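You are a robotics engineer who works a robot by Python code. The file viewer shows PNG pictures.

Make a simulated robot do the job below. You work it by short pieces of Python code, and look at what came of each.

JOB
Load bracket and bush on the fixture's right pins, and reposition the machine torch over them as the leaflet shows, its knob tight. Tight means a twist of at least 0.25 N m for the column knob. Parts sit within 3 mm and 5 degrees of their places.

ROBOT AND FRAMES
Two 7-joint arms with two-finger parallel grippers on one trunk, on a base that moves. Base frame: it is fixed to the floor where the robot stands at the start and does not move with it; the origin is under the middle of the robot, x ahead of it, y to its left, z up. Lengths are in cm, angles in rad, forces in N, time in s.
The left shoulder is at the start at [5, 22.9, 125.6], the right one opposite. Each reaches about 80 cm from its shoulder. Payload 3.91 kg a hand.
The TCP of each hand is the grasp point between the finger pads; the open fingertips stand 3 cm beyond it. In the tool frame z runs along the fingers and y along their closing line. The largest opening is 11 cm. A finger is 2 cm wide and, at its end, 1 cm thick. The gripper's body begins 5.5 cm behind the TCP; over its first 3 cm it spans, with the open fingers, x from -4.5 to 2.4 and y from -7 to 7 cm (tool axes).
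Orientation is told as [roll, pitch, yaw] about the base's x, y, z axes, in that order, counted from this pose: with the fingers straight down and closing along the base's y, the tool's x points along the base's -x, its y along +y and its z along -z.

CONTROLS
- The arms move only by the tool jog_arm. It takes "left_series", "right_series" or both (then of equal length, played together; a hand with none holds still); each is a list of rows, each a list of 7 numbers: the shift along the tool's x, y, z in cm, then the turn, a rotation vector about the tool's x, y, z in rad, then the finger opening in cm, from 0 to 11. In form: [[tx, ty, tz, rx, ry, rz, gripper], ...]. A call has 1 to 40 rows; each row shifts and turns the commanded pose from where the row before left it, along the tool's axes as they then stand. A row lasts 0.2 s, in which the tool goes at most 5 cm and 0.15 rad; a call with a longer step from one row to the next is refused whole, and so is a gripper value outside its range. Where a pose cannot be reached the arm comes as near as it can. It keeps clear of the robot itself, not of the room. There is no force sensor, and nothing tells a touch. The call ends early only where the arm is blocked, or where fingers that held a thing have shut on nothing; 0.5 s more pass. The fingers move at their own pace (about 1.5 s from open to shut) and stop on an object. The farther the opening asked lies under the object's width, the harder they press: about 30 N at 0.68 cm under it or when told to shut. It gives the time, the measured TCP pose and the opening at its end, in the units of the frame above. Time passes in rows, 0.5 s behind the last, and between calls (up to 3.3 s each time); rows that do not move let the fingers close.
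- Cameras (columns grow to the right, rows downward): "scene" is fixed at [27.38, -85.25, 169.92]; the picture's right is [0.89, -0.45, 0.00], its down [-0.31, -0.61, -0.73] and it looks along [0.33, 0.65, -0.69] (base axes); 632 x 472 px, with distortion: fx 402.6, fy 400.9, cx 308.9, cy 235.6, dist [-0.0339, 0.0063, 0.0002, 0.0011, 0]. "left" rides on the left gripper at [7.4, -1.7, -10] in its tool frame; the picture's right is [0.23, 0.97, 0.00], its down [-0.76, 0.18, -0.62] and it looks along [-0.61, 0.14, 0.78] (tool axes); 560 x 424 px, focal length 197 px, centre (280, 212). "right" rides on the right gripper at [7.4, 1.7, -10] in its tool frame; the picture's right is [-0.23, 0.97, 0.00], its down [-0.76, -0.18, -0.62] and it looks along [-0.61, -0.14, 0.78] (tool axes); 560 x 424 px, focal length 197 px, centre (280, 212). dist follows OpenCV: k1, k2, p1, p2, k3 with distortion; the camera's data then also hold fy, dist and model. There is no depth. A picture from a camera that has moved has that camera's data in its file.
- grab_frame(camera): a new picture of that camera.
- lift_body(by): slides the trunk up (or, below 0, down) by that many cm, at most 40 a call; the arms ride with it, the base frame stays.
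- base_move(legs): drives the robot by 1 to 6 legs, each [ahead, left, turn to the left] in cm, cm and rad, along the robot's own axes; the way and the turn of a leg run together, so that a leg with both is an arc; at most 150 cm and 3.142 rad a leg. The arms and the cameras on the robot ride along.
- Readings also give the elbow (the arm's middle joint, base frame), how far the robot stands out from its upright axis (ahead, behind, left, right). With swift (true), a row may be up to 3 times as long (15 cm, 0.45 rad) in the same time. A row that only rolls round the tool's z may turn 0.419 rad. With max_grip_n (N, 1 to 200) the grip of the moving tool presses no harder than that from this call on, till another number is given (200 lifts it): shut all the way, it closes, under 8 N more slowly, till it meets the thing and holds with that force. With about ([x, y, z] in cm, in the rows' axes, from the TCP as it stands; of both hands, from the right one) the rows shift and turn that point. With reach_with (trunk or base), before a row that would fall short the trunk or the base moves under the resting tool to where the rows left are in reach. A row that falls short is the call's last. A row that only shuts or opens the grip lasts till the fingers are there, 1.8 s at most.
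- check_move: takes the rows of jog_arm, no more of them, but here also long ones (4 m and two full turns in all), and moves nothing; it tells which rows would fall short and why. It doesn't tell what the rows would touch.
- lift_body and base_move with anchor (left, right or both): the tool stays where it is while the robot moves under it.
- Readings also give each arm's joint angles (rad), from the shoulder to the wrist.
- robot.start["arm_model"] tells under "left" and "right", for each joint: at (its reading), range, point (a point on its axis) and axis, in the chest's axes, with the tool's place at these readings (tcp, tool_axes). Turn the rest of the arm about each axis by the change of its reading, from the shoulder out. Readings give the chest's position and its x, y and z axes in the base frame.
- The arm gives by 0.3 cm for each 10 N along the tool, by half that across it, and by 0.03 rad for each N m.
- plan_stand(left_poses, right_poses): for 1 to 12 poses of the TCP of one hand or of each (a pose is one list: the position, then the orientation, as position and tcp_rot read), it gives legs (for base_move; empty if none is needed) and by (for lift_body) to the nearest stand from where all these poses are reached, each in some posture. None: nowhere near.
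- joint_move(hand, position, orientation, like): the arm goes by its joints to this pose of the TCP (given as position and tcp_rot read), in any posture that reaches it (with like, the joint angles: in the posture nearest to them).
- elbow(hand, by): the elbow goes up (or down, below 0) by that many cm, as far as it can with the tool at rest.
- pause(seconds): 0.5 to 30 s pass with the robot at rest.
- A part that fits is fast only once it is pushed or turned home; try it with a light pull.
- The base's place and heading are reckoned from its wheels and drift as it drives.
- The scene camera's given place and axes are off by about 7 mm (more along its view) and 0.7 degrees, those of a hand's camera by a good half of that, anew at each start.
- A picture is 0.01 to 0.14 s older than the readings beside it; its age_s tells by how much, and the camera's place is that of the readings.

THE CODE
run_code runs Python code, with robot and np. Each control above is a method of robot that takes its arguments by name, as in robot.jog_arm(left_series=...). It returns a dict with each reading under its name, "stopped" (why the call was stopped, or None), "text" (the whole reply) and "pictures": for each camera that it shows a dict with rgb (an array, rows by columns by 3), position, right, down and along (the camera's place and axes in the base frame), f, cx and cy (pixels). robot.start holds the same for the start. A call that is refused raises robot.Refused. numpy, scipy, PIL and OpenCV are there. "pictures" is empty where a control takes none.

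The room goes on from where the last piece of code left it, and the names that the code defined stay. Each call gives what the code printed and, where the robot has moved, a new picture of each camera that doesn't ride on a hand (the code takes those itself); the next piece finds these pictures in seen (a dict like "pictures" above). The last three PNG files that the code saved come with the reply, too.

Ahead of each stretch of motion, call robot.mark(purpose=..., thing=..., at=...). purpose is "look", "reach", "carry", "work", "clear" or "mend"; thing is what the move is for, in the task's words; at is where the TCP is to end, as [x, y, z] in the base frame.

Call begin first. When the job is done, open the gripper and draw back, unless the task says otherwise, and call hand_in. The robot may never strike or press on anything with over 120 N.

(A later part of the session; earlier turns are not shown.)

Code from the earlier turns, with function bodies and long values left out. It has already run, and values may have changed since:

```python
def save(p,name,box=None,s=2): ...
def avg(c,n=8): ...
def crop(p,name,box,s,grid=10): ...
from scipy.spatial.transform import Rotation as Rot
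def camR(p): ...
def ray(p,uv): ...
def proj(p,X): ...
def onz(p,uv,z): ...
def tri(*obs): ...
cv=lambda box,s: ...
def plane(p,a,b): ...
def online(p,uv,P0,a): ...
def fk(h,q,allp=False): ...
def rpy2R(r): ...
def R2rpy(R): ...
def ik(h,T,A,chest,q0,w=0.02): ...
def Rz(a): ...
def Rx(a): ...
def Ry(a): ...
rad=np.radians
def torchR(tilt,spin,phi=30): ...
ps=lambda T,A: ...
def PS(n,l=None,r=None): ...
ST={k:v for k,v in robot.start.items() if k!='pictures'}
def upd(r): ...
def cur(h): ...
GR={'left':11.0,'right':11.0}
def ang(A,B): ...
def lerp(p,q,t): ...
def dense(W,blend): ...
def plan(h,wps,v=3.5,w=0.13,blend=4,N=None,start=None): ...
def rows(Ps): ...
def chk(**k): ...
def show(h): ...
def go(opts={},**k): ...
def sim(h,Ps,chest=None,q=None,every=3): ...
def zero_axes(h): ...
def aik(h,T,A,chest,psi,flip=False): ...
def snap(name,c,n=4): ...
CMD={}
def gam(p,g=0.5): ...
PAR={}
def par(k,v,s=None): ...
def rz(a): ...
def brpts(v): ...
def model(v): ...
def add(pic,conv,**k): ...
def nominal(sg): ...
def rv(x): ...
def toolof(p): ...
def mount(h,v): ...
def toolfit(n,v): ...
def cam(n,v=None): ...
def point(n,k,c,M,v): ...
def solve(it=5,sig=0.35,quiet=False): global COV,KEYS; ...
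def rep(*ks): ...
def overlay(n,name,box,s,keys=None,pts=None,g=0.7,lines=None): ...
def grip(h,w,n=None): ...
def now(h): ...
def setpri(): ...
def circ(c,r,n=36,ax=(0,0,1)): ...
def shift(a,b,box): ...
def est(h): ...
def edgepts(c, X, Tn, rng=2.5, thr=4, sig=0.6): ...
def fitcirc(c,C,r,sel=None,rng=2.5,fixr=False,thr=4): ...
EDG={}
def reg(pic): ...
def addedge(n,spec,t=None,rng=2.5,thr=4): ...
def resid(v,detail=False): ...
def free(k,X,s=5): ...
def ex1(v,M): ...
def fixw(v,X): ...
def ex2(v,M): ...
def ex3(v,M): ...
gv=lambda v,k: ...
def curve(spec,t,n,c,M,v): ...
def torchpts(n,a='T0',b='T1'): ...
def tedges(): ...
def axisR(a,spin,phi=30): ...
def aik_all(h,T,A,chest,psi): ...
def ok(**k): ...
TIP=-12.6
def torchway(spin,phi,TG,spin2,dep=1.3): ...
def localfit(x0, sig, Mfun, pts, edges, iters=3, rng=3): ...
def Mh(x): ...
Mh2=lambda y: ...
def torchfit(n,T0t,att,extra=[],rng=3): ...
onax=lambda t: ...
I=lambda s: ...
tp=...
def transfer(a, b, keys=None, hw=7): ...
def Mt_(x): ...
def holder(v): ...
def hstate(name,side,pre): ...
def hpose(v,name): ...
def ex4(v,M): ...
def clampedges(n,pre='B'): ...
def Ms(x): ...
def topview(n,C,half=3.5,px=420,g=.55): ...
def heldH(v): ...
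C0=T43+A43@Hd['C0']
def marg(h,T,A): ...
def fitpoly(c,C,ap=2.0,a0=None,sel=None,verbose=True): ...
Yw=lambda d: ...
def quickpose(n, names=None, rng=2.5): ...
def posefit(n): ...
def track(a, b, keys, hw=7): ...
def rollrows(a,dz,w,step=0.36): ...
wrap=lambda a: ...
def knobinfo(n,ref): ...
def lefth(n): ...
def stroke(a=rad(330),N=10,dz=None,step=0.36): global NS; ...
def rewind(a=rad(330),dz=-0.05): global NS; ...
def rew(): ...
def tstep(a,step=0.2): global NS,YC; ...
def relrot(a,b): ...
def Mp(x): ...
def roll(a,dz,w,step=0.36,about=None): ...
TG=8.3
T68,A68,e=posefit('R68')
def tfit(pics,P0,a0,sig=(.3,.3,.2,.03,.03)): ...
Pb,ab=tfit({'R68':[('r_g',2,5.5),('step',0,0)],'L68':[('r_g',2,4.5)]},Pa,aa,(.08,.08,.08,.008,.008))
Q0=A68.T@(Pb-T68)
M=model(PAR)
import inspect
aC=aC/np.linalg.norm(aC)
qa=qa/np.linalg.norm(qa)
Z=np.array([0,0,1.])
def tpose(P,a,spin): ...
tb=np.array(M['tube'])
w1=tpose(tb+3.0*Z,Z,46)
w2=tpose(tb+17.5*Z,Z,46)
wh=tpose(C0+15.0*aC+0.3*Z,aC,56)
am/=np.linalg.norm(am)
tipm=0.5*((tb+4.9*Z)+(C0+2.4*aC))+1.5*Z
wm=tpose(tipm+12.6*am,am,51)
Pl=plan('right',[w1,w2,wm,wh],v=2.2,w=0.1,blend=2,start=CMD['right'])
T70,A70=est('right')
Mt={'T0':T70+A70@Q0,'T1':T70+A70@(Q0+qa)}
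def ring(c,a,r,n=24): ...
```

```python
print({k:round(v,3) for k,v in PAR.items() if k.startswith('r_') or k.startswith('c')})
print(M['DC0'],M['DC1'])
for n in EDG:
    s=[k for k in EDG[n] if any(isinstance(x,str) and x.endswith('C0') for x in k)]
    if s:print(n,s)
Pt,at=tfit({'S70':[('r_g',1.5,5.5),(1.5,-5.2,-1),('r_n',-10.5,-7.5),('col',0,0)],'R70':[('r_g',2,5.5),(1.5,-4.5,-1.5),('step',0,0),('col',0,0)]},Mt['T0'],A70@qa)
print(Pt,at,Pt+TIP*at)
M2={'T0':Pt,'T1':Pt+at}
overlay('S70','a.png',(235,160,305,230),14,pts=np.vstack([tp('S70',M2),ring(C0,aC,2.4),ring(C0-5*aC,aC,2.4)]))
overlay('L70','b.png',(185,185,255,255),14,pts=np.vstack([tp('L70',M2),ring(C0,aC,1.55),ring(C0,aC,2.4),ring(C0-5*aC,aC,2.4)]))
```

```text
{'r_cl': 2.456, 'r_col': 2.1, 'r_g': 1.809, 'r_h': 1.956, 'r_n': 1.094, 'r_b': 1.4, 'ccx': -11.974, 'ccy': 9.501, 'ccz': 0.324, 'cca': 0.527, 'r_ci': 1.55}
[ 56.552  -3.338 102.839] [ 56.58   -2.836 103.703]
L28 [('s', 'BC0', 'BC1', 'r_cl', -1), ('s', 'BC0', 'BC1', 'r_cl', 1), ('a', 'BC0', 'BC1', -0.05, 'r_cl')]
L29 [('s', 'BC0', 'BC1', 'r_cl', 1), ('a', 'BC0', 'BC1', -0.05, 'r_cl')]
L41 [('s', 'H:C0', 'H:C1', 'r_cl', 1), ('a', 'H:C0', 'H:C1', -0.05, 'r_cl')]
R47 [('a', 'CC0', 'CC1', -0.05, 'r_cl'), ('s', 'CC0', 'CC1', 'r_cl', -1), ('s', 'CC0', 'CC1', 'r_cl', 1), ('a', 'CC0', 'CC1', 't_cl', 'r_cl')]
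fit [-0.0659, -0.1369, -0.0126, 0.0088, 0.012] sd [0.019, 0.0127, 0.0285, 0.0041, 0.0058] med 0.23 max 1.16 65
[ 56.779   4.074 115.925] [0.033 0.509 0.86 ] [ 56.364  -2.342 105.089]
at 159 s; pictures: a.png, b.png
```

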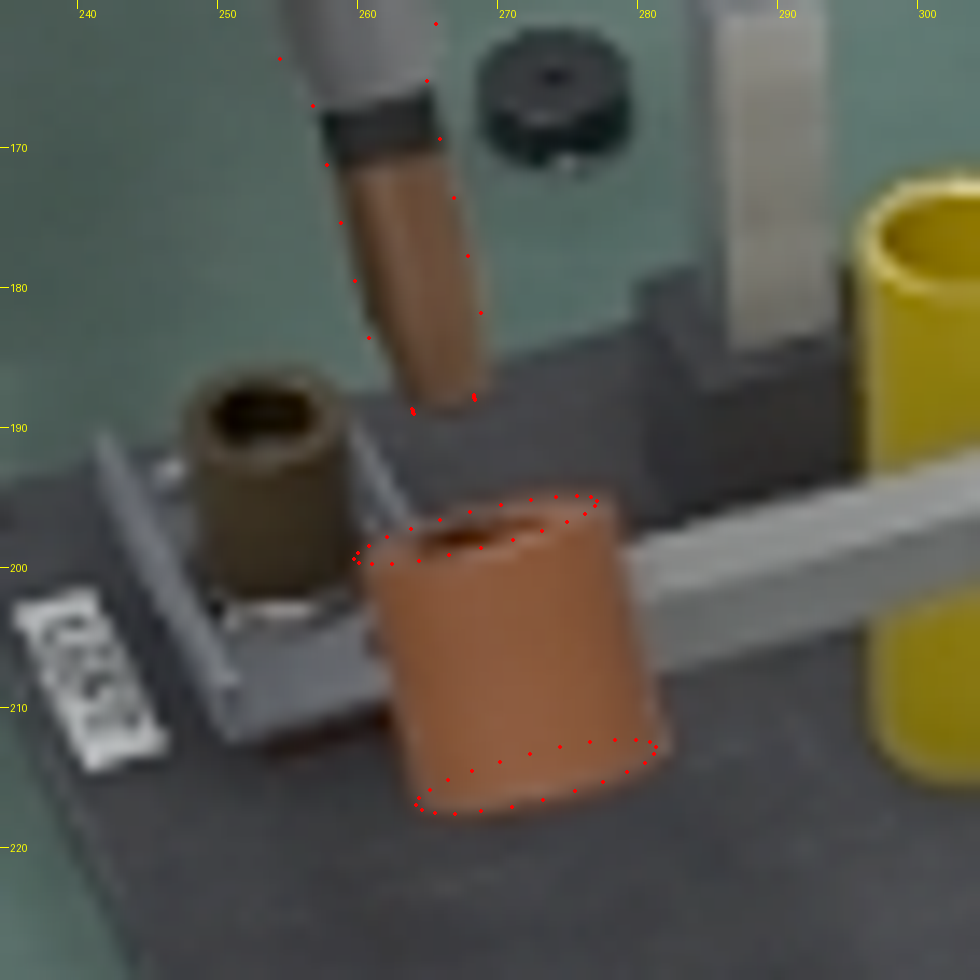

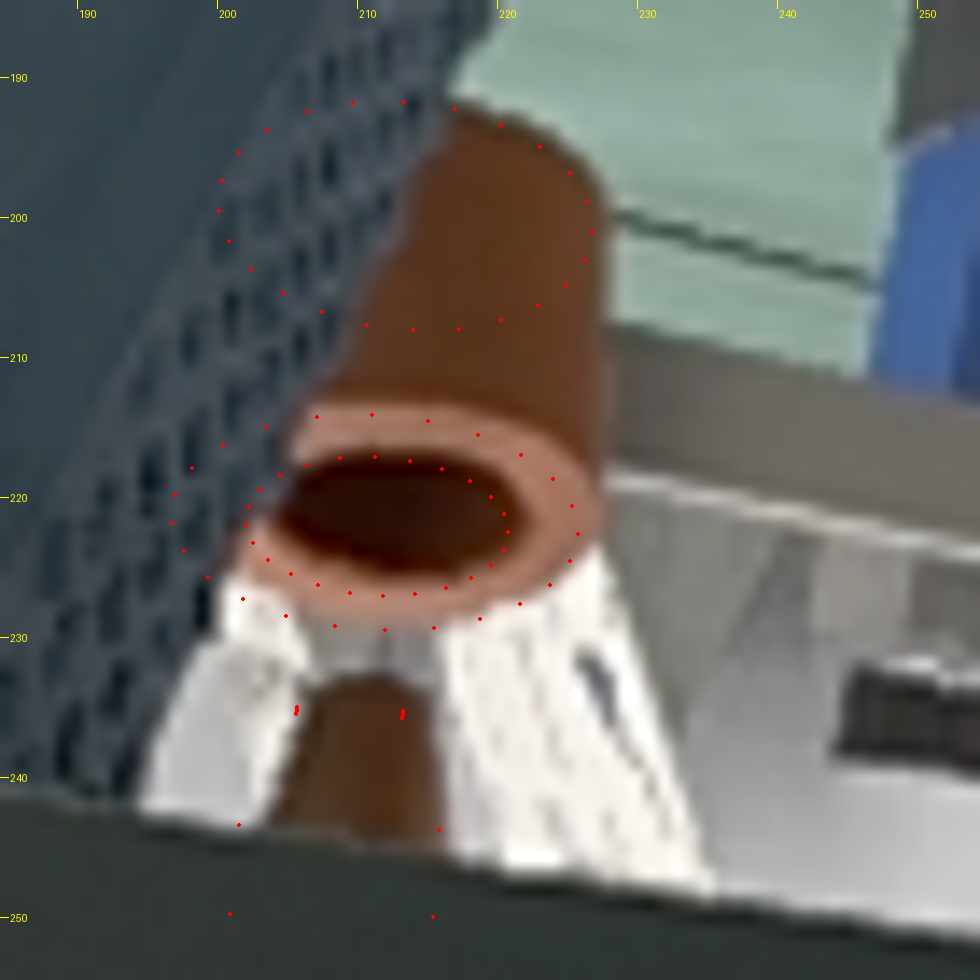

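```python
def Mc(x):
    p=C0+x[:3];a=aC+[x[3],x[4],0];return {'K0':p,'K1':p+a/np.linalg.norm(a)}
def cfit(S,L):
    ed=[(S,('s','K0','K1','r_cl',sd),np.linspace(-4.6,-0.4,8)) for sd in(-1,1)]+[(S,('a','K0','K1',-5.0,'r_cl'),np.linspace(-1.1,1.1,7))]
    ed+=[(L,('a','K0','K1',0,'r_cl'),np.linspace(a,b,9)) for a,b in [(2.0,4.0)]]
    ed+=[(L,('a','K0','K1',0,1.53),np.linspace(-3.1,3.1,24))]
    c=cam(L);Mx=Mc(np.zeros(5))
    for sd in(-1,1):
        u=proj(c,curve(('s','K0','K1','r_cl',sd),np.array([-2.]),L,c,Mx,PAR))[0]
        if u[0]>215:ed+=[(L,('s','K0','K1','r_cl',sd),np.linspace(-4.8,-0.2,8)),(L,('a','K0','K1',-5.0,'r_cl'),sd*np.linspace(0.4,1.4,6)),(L,('a','K0','K1',0,'r_cl'),sd*np.linspace(-0.3,1.3,8))]
    x=localfit(np.zeros(5),np.array([.3,.3,.3,.01,.01]),Mc,[],ed,rng=2.5);m=Mc(x);return m['K0'],m['K1']-m['K0']
Ck,ak=cfit('S70','L70');print(Ck,ak)
# torch: with tip in both views
def Mq(x):
    p=Mt['T0']+x[:3];a=A70@qa+[x[3],x[4],0];a=a/np.linalg.norm(a);return {'T0':p,'T1':p+a,'tip':p+(TIP+x[5])*a}
ed=[]
for n,L in {'S70':[('r_g',1.5,5.5),(1.5,-5.2,-1),('r_n',-10.5,-7.5),('col',0,0)],'R70':[('r_g',2,5.5),(1.5,-4.5,-1.5),('step',0,0),('col',0,0)]}.items():
    for r_,t0,t1 in L:
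        if r_=='step':ed.append((n,('a','T0','T1',6.0,'r_g'),np.linspace(-1,1,5)))
        elif r_=='col':ed.append((n,('a','T0','T1',0,2.1),np.linspace(-1,1,5)))
        else:ed+=[(n,('s','T0','T1',r_,sd),np.linspace(t0,t1,5)) for sd in(-1,1)]
x=localfit(np.zeros(6),np.array([.2,.2,.2,.02,.02,.3]),Mq,[('S70','tip',np.array([266.4,188.0])),('L70','tip',np.array([210.6,234.5]))],ed,rng=3)
m=Mq(x);Pt=m['T0'];at=m['T1']-Pt;print(m,at)
def off(P,a,C,ax):
    s=(C-P)@ax/(a@ax);d=P+s*a-C;u=np.cross(ax,[1,0,0]);u/=np.linalg.norm(u);return s,d[0],d@u
print(off(Pt,at,Ck,ak),off(Mt['T0'],A70@qa,Ck,ak))
```

```text
fit [0.2314, 0.0561, -0.1739, 0.0233, 0.0005] sd [0.0189, 0.0427, 0.0124, 0.0067, 0.0067] med 0.14 max 1.14 78
[ 56.629  -3.337 102.653] [0.045 0.503 0.863]
fit [-0.0555, -0.1163, -0.0234, 0.0051, 0.0031, -0.0483] sd [0.0185, 0.0125, 0.0276, 0.0029, 0.0045, 0.1063] med 0.24 max 1.43 70
{'T0': array([ 56.789,   4.095, 115.914]), 'T1': array([ 56.819,   4.597, 116.778]), 'tip': array([ 56.418,  -2.263, 104.986])} [0.029 0.503 0.864]
(np.float64(-15.19325049564004), np.float64(-0.28537935499737443), np.float64(-0.24437852750040284)) (np.float64(-15.275922258773207), np.float64(-0.1553477768063516), np.float64(-0.11442576854854751))
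at 159 s; pictures: none, as the robot has not moved
```

```python
aK=np.array([0.035,0.503,0.864]);aK/=np.linalg.norm(aK);CK=np.array([56.6,-3.335,102.68])
# present torch estimate (blend of picture fit and kinematics)
Pn=0.65*Pt+0.35*Mt['T0'];an=0.65*at+0.35*(A70@qa);an/=np.linalg.norm(an)
Tc,Ac=CMD['right'];dR=Rot.align_vectors([aK],[an])[0].as_matrix()
def tgt(s):return CK+s*aK+dR@(Tc-Pn),dR@Ac
Pl=plan('right',[tgt(13.2),tgt(6.9)],v=1.2,w=0.05,blend=1,start=CMD['right'])
t=ok(right=Pl);print(len(Pl),t)
if t.startswith('every'):
    r=go(right=Pl)
    snap('R71','right');snap('L71','left');snap('S71','scene')
    T71,A71=est('right');Mt={'T0':T71+A71@Q0,'T1':T71+A71@(Q0+qa)}
    print(Mt,off(Mt['T0'],A71@qa,CK,aK),A71@qa)
    overlay('S71','a.png',(235,150,315,230),12,pts=np.vstack([tp('S71',Mt),ring(CK,aK,2.456),ring(CK-5*aK,aK,2.456)]))
    overlay('L71','b.png',(185,185,255,255),14,pts=np.vstack([tp('L71',Mt),ring(CK,aK,1.53),ring(CK,aK,2.456),ring(CK-5*aK,aK,2.456)]))
```

```text
10 every row is in reach
right [ 56.66   3.89 116.78] rpy [-0.344, -0.576, 1.176] w 3.93 q [ 2.501  0.183 -2.047  2.295  1.356 -0.73   1.197] elbow [ 46.46 -26.89 149.81]
   err [ 0.308  0.114 -0.107] rot mrad [ 0.087  0.138 -2.635]
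t 160.8 stopped None chest [22.63, 0.28, 125.52]
{'T0': array([ 56.981,   0.282, 108.674]), 'T1': array([ 57.012,   0.786, 109.537])} (np.float64(-7.008699497859876), np.float64(0.1624135359774428), np.float64(0.10346485208064507)) [0.031 0.504 0.863]
at 161 s; pictures: scene, a.png, b.png
```

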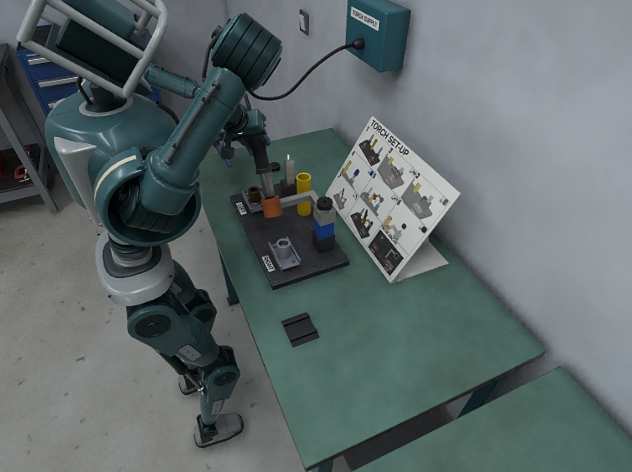

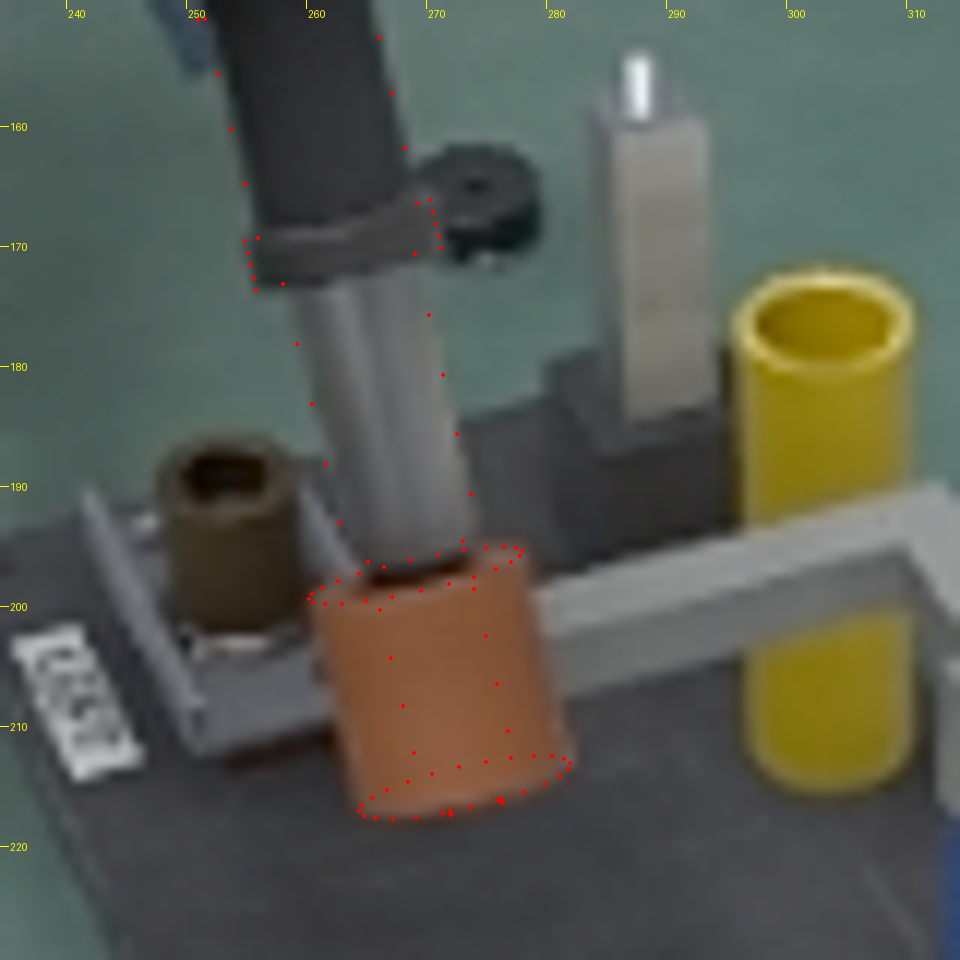

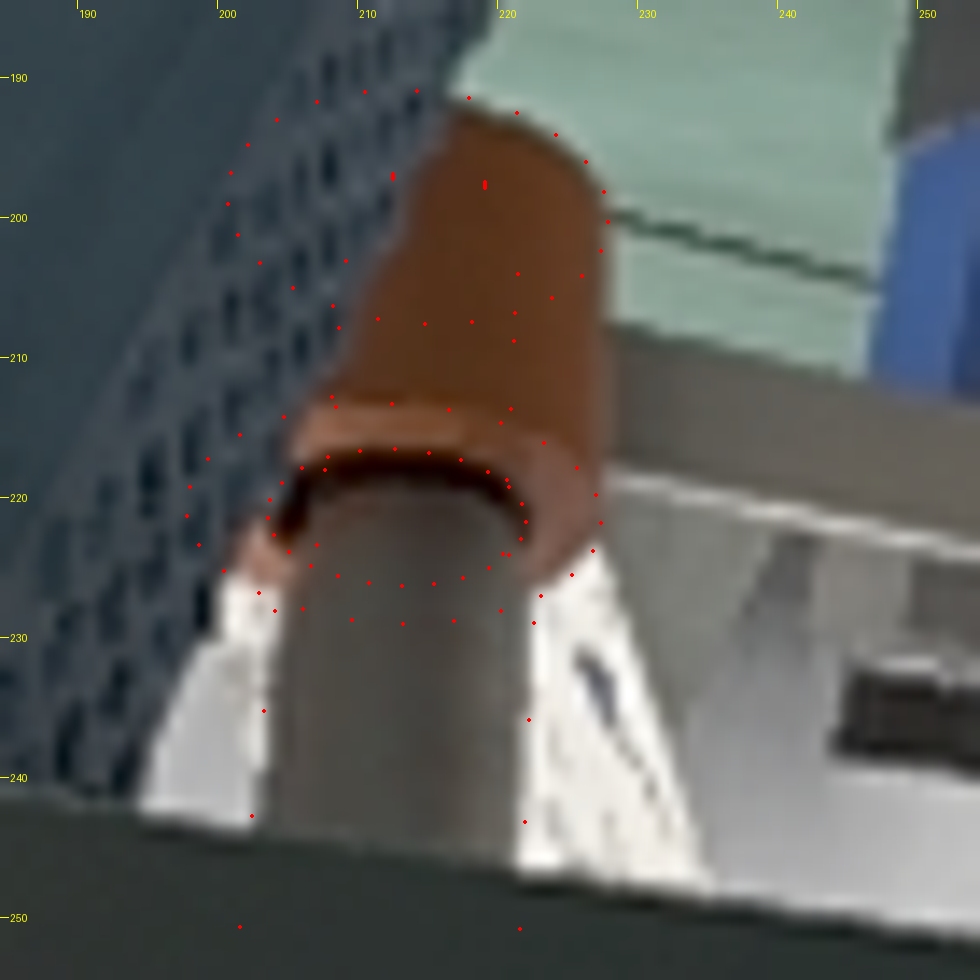

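```python
def Mq(x):
    p=Mt['T0']+x[:3];a=A71@qa+[x[3],x[4],0];a=a/np.linalg.norm(a);return {'T0':p,'T1':p+a}
ed=[]
for n,L in {'S71':[('r_g',1.5,5.5),(1.42,-5.2,-1),('col',0,0)],'R71':[('r_g',2,5.5),(1.42,-4.5,-1.5),('step',0,0),('col',0,0)],'L71':[(1.42,-5.6,-3.2)]}.items():
    for r_,t0,t1 in L:
        if r_=='step':ed.append((n,('a','T0','T1',6.0,'r_g'),np.linspace(-1,1,5)))
        elif r_=='col':ed.append((n,('a','T0','T1',0,2.1),np.linspace(-1,1,5)))
        else:ed+=[(n,('s','T0','T1',r_,sd),np.linspace(t0,t1,7)) for sd in(-1,1)]
x=localfit(np.zeros(5),np.array([.2,.2,.2,.01,.01]),Mq,[],ed,rng=3)
m=Mq(x);Pt=m['T0'];at=m['T1']-Pt;print(m,at,off(Pt,at,CK,aK),off(Pt,at,Ck,ak))
overlay('R71','a.png',(130,0,400,260),4,pts=np.vstack([tp('R71',m),ring(CK,aK,2.456)]))
```

```text
fit [-0.0162, -0.0352, -0.1161, -0.0041, 0.0109] sd [0.0142, 0.0093, 0.0227, 0.0035, 0.0045] med 0.26 max 1.88 80
{'T0': array([ 56.964,   0.247, 108.558]), 'T1': array([ 56.991,   0.759, 109.416])} [0.027 0.512 0.859] (np.float64(-6.890664504456178), np.float64(0.17922387733359813), np.float64(0.06682108986342916)) (np.float64(-6.9155491420041955), np.float64(0.14942740982326796), np.float64(0.05506864322976252))
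at 161 s; pictures: a.png
```

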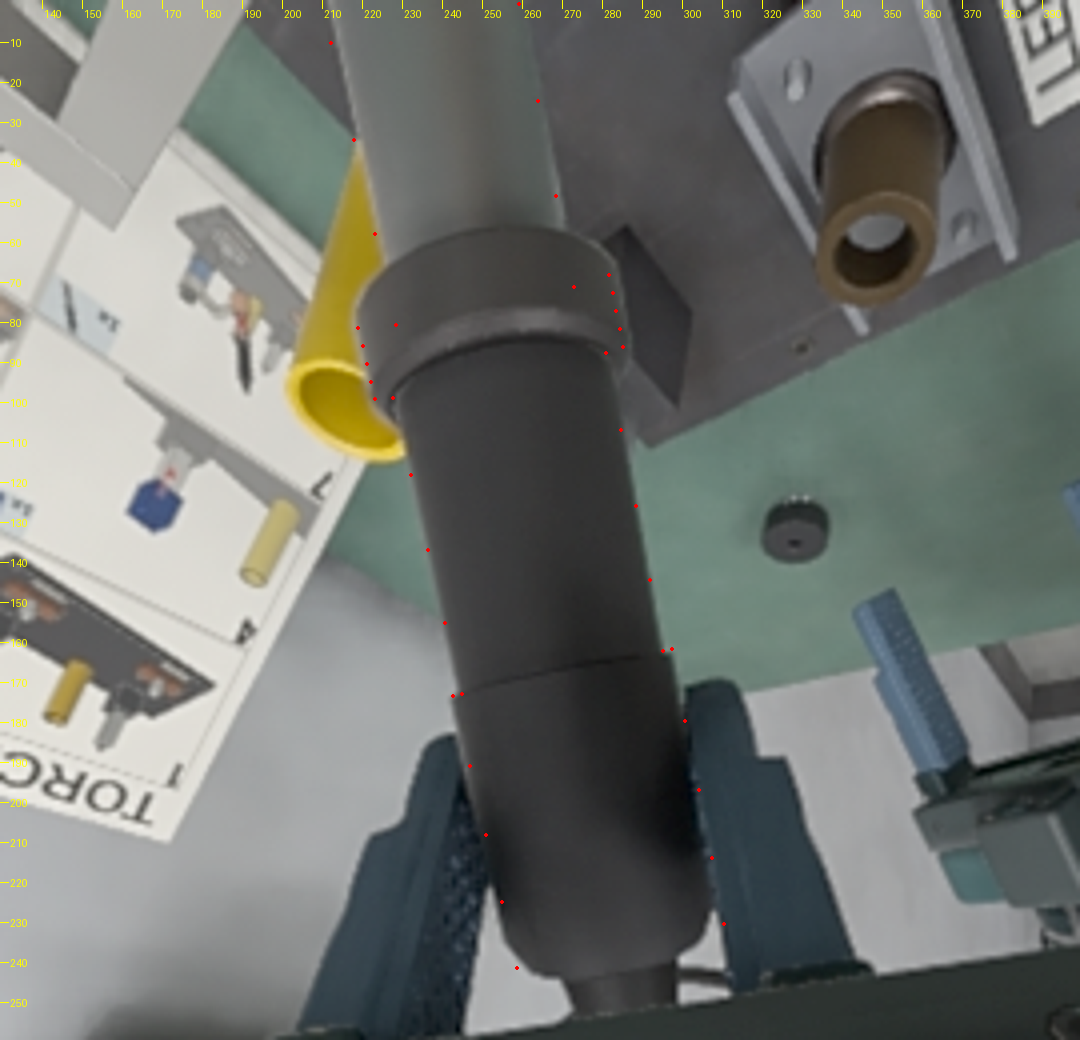

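```python
Pn=0.7*Pt+0.3*Mt['T0'];an=0.7*at+0.3*(A71@qa);an/=np.linalg.norm(an)
CK=np.array([56.615,-3.336,102.67])
Tc,Ac=CMD['right'];dR=Rot.align_vectors([aK],[an])[0].as_matrix();e71=T71-Tc
Pl=plan('right',[tgt(6.7),tgt(5.0)],v=0.6,w=0.05,blend=0.1,start=CMD['right'])
t=ok(right=Pl);print(len(Pl),t)
if t.startswith('every'):
    r=go(right=Pl)
    T72,A72=est('right');lag=(T72-CMD['right'][0])-e71;print('lag',lag,lag@aK,off(T72+A72@Q0,A72@qa,CK,aK),A72@qa)
    snap('L72','left');snap('S72','scene')
    overlay('S72','a.png',(235,160,315,240),12,pts=np.vstack([ring(CK,aK,2.456),ring(CK-5*aK,aK,2.456)]))
    overlay('L72','b.png',(185,175,255,245),14,pts=np.vstack([ring(CK,aK,1.53),ring(CK,aK,2.456),ring(CK-5*aK,aK,2.456)]))
```

```text
7 every row is in reach
right [ 56.33   2.72 115.17] rpy [-0.336, -0.587, 1.168] w 3.93 q [ 2.475  0.195 -2.089  2.34   1.243 -0.724  1.286] elbow [ 47.22 -27.13 148.95]
   err [ 0.097  0.084 -0.143] rot mrad [ 5.267 -3.73  -2.602]
t 162.3 stopped None chest [22.62, 0.27, 125.59]
lag [-0.085 -0.061  0.067] 0.024375514100503273 (np.float64(-5.113248057524317), np.float64(-0.04440740004301347), np.float64(-0.02745973159045786)) [0.035 0.494 0.869]
at 162 s; pictures: scene, a.png, b.png
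```

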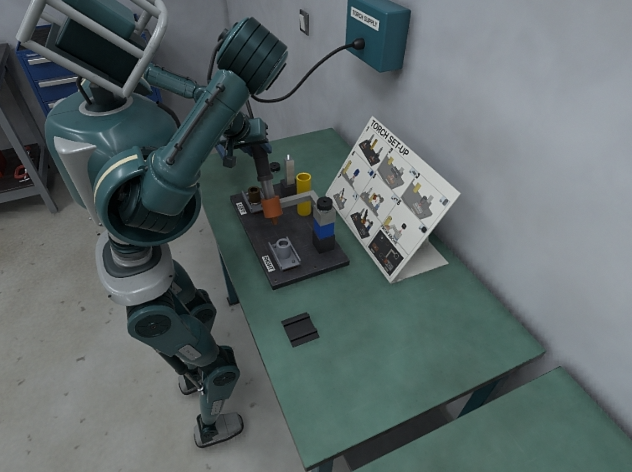

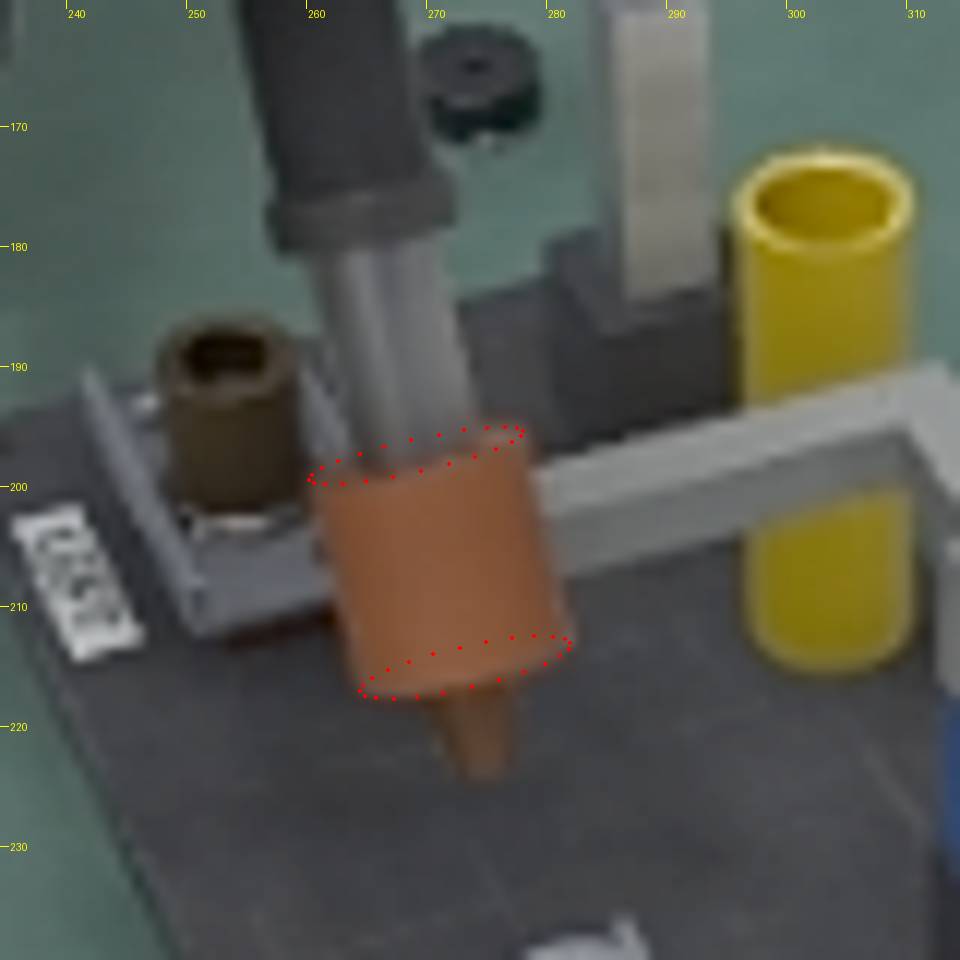

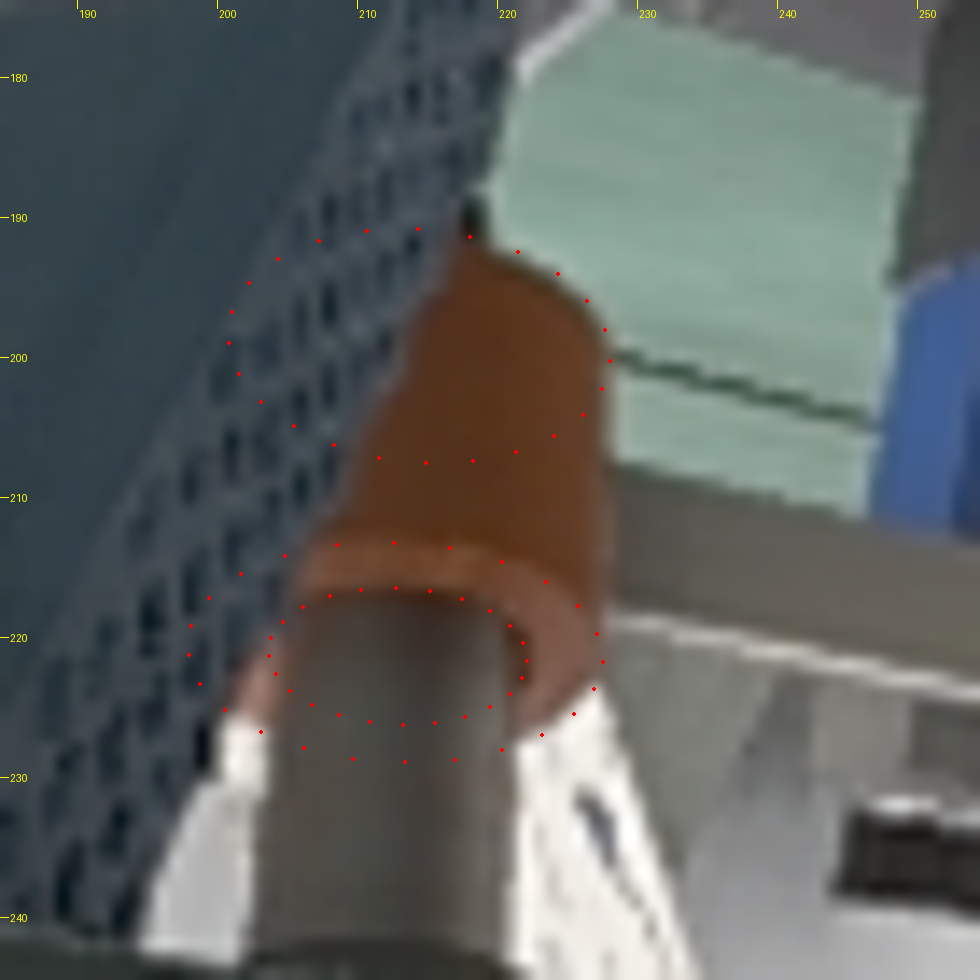

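```python
CK=CK+[0.03,0,0]
Pl=plan('right',[tgt(-0.4)],v=0.7,w=0.05,blend=0.1,start=CMD['right'])
t=ok(right=Pl);print(len(Pl),t)
if t.startswith('every'):
    r=go(right=Pl)
    T73,A73=est('right');lag=(T73-CMD['right'][0])-e71;print('lag',lag,lag@aK,off(T73+A73@Q0,A73@qa,CK,aK),A73@qa)
    snap('L73','left');snap('S73','scene');snap('R73','right')
    overlay('S73','a.png',(225,165,345,285),8,pts=np.vstack([ring(CK,aK,2.456),ring(CK-5*aK,aK,2.456)]))
    overlay('L73','b.png',(175,160,265,250),11,pts=np.vstack([ring(CK,aK,2.1),ring(CK-5*aK,aK,2.456)]))
    overlay('R73','c.png',(130,0,400,260),4)
```

```text
11 every row is in reach
right [ 56.28   0.02 110.82] rpy [-0.337, -0.585, 1.174] w 3.93 q [ 2.347  0.234 -2.178  2.426  0.96  -0.784  1.429] elbow [ 50.24 -28.43 146.28]
   err [0.206 0.099 0.171] rot mrad [ 3.111 -3.708  2.849]
t 164.6 stopped None chest [22.5, 0.07, 125.64]
lag [-0.116  0.111  0.385] 0.3837318476595181 (np.float64(-0.07445938895733999), np.float64(-0.06294461482895741), np.float64(-0.08832846254416597)) [0.031 0.494 0.869]
at 165 s; pictures: scene, a.png, b.png, c.png
```

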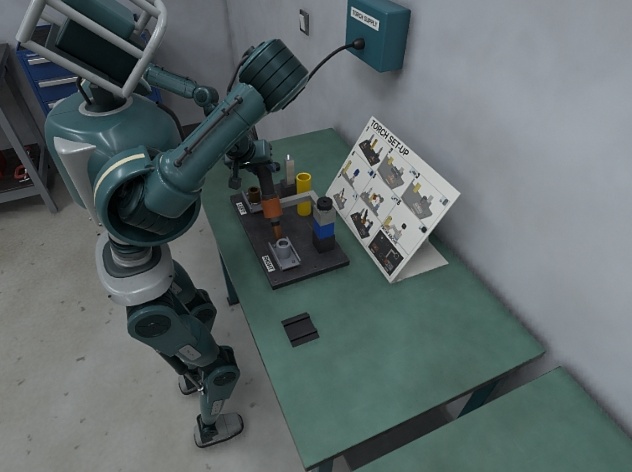

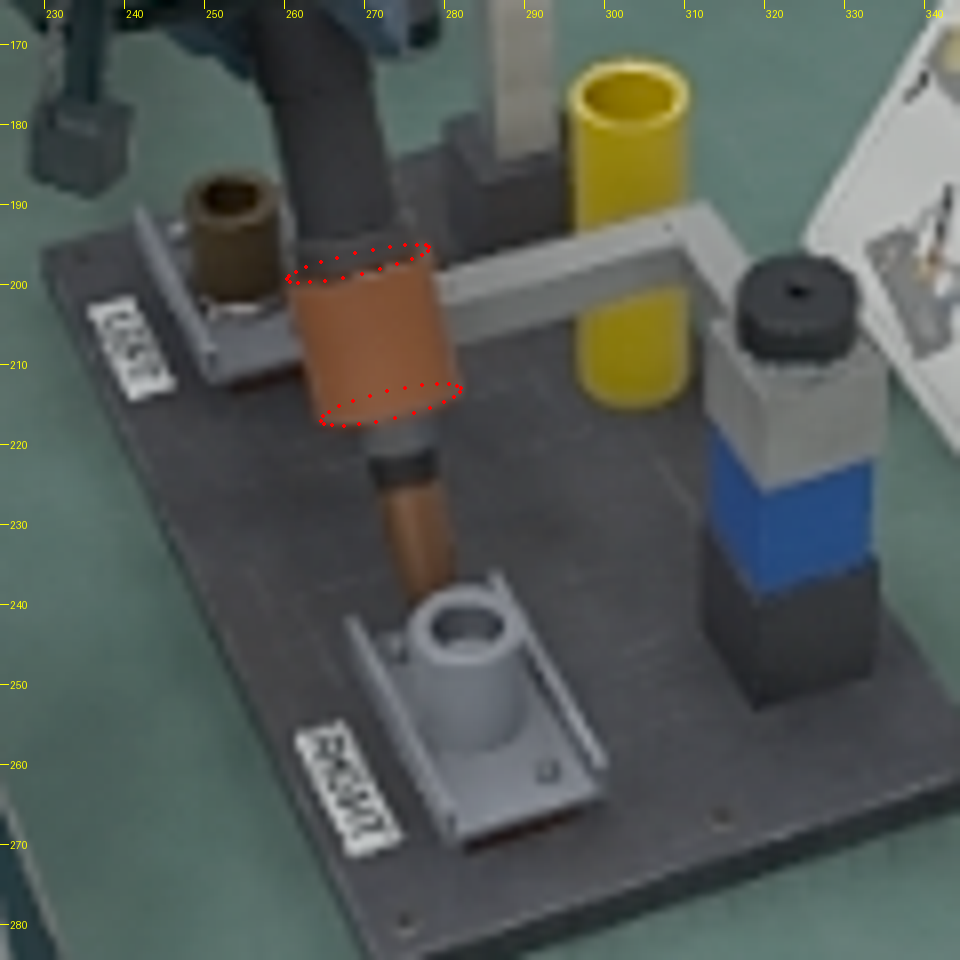

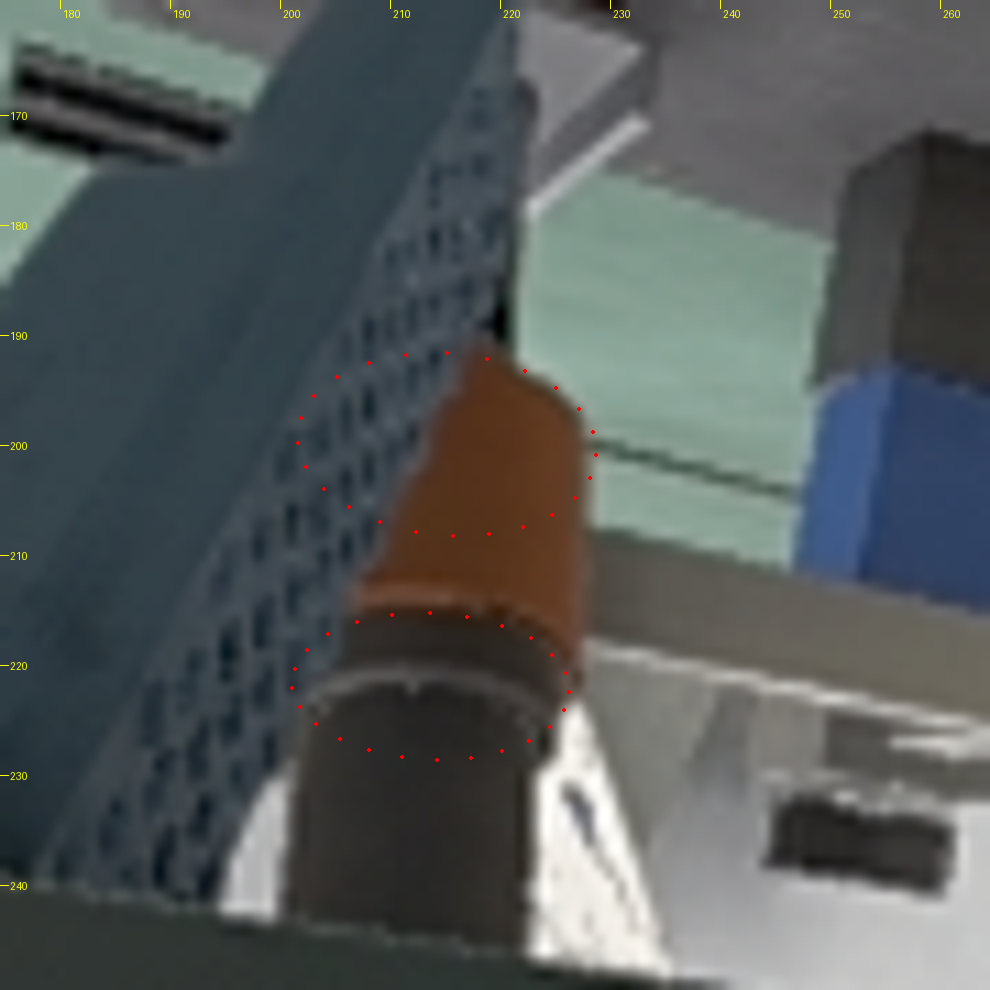

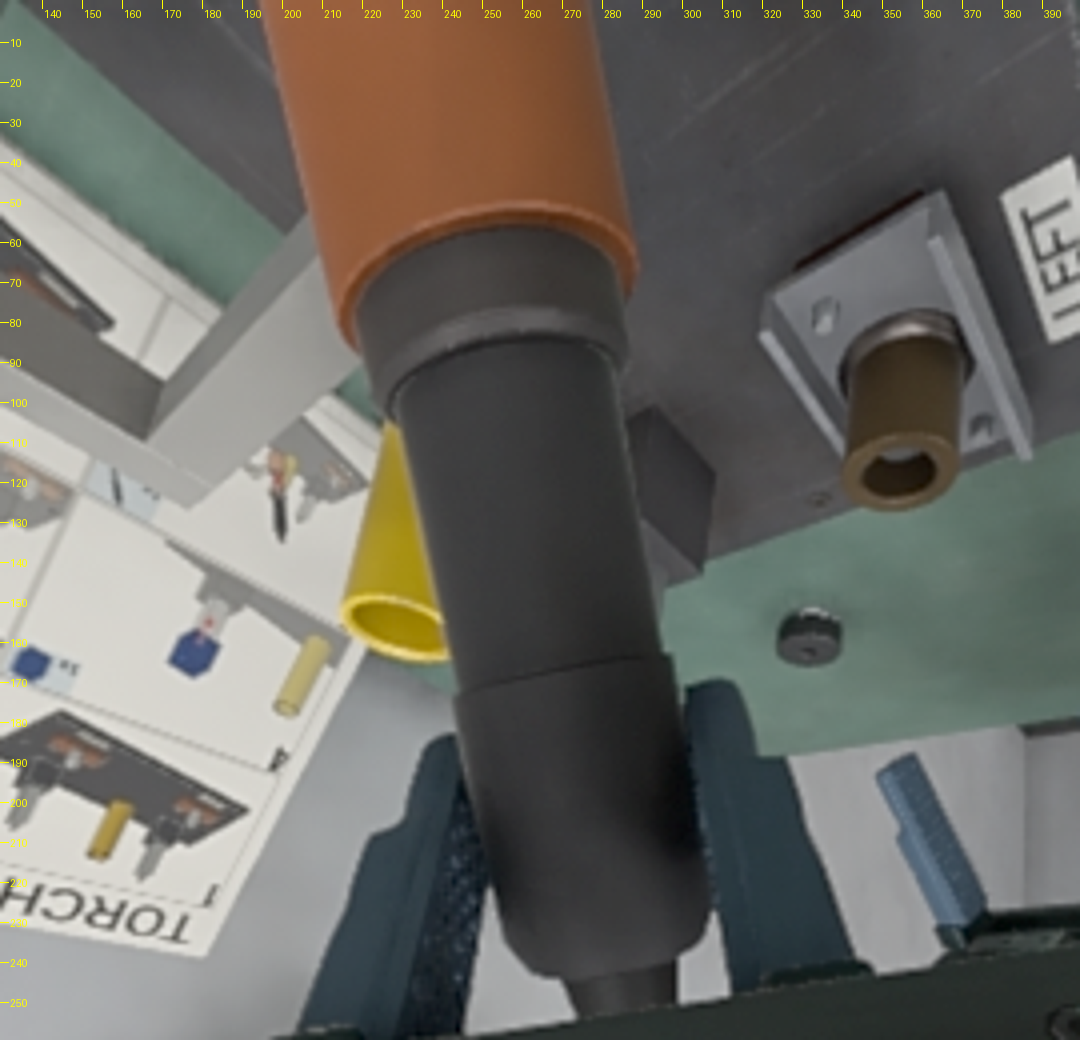

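```python
Tc,Ac=CMD['right'];Pg=Tc+Ac@(Q0+TG*qa)
def back(d,sp,up):
    R=Rot.from_rotvec(aK*rad(sp)).as_matrix();A=R@Ac
    return Pg+R@(Tc-Pg)-d*A[:,2]+up*aK,A
b1=back(3.3,12,0.75);b2=back(6.6,24,1.5)
print(b1[0],b2[0],b2[1])
g_=GR['right'];GR['right']=7.0
for dv,yw in [((2,-8,2),15),((3,-8,1),20),((4,-7,2),25),((1,-8,1),15)]:
    b3=(b2[0]+dv,Rz(rad(yw))@b2[1])
    Pr=plan('right',[b1,b2,b3],v=2.0,w=0.1,blend=2,start=CMD['right']);print(dv,yw,len(Pr),ok(right=Pr))
GR['right']=g_
Tl,Al=CMD['left'];Pll=plan('left',[(Tl-8*Al[:,2]+[-3,0,0],None)],v=2,start=CMD['left']);print(Pll[-1][0],ok(left=Pll))
```

```text
[ 55.163  -1.234 114.095] [ 55.411  -2.703 117.677] [[-0.143 -0.974  0.175]
 [-0.848  0.212  0.486]
 [-0.51  -0.079 -0.856]]
(2, -8, 2) 15 11 every row is in reach
(3, -8, 1) 20 12 every row is in reach
(4, -7, 2) 25 12 every row is in reach
(1, -8, 1) 15 11 every row is in reach
[ 51.846  27.091 108.945] every row is in reach
at 165 s; pictures: scene
```

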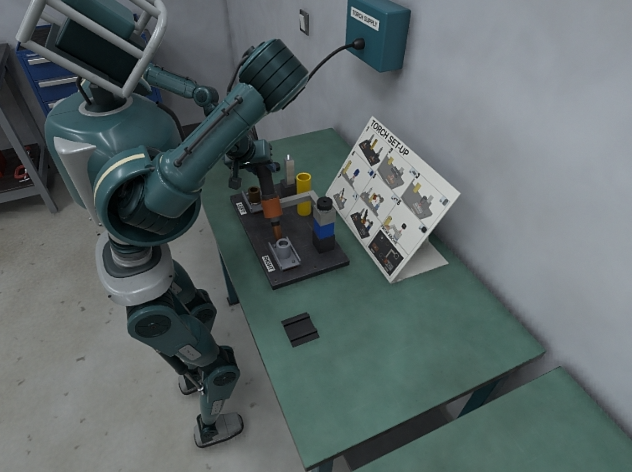

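```python
b3=(b2[0]+np.array([2,-8,2]),Rz(rad(15))@b2[1])
robot.mark(purpose='clear',thing='machine torch',at=[float(x) for x in b3[0]])
grip('right',7.5)
Pr=plan('right',[b1,b2,b3],v=2.0,w=0.1,blend=2,start=CMD['right'])
Pll=plan('left',[(Tl-8*Al[:,2]+[-3,0,0],None)],v=2,N=len(Pr)-1,start=CMD['left'])
t=ok(right=Pr,left=Pll);print(t)
if ST['right_grip_width']>7 and t.startswith('every'):
    r=go(right=Pr,left=Pll)
snap('L74','left');snap('S74','scene');snap('R74','right')
overlay('S74','a.png',(215,140,365,290),7,pts=np.vstack([ring(CK,aK,2.456),ring(CK-5*aK,aK,2.456)]))
overlay('L74','b.png',(140,0,420,260),4)
overlay('R74','c.png',(0,0,560,424),2)
```

```text
right [ 56.21   0.   110.52] rpy [-0.336, -0.578, 1.165] w 7.54 q [ 2.344  0.227 -2.182  2.424  0.965 -0.791  1.435] elbow [ 50.07 -28.11 146.25]
t 165.3 None
every row is in reach
right [ 57.39 -10.69 119.55] rpy [-0.085, -0.537, 1.663] w 7.54 q [ 2.292  0.946 -2.009  2.199  2.217 -0.974 -0.579] elbow [ 42.54 -47.05 137.78]
   err [-0.021  0.013 -0.127] rot mrad [0.64  6.383 0.812]
left [ 51.82  27.06 109.02] rpy [-0.002, -0.728, -1.255] w 7.82 q [ 1.459  1.827 -1.573  2.391  2.056 -0.948 -0.888] elbow [ 21.78  53.49 126.47]
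   err [-0.026 -0.031  0.075] rot mrad [4.329 2.977 0.303]
t 167.7 stopped None chest [22.48, 0.11, 125.52]
at 168 s; pictures: scene, a.png, b.png, c.png
```

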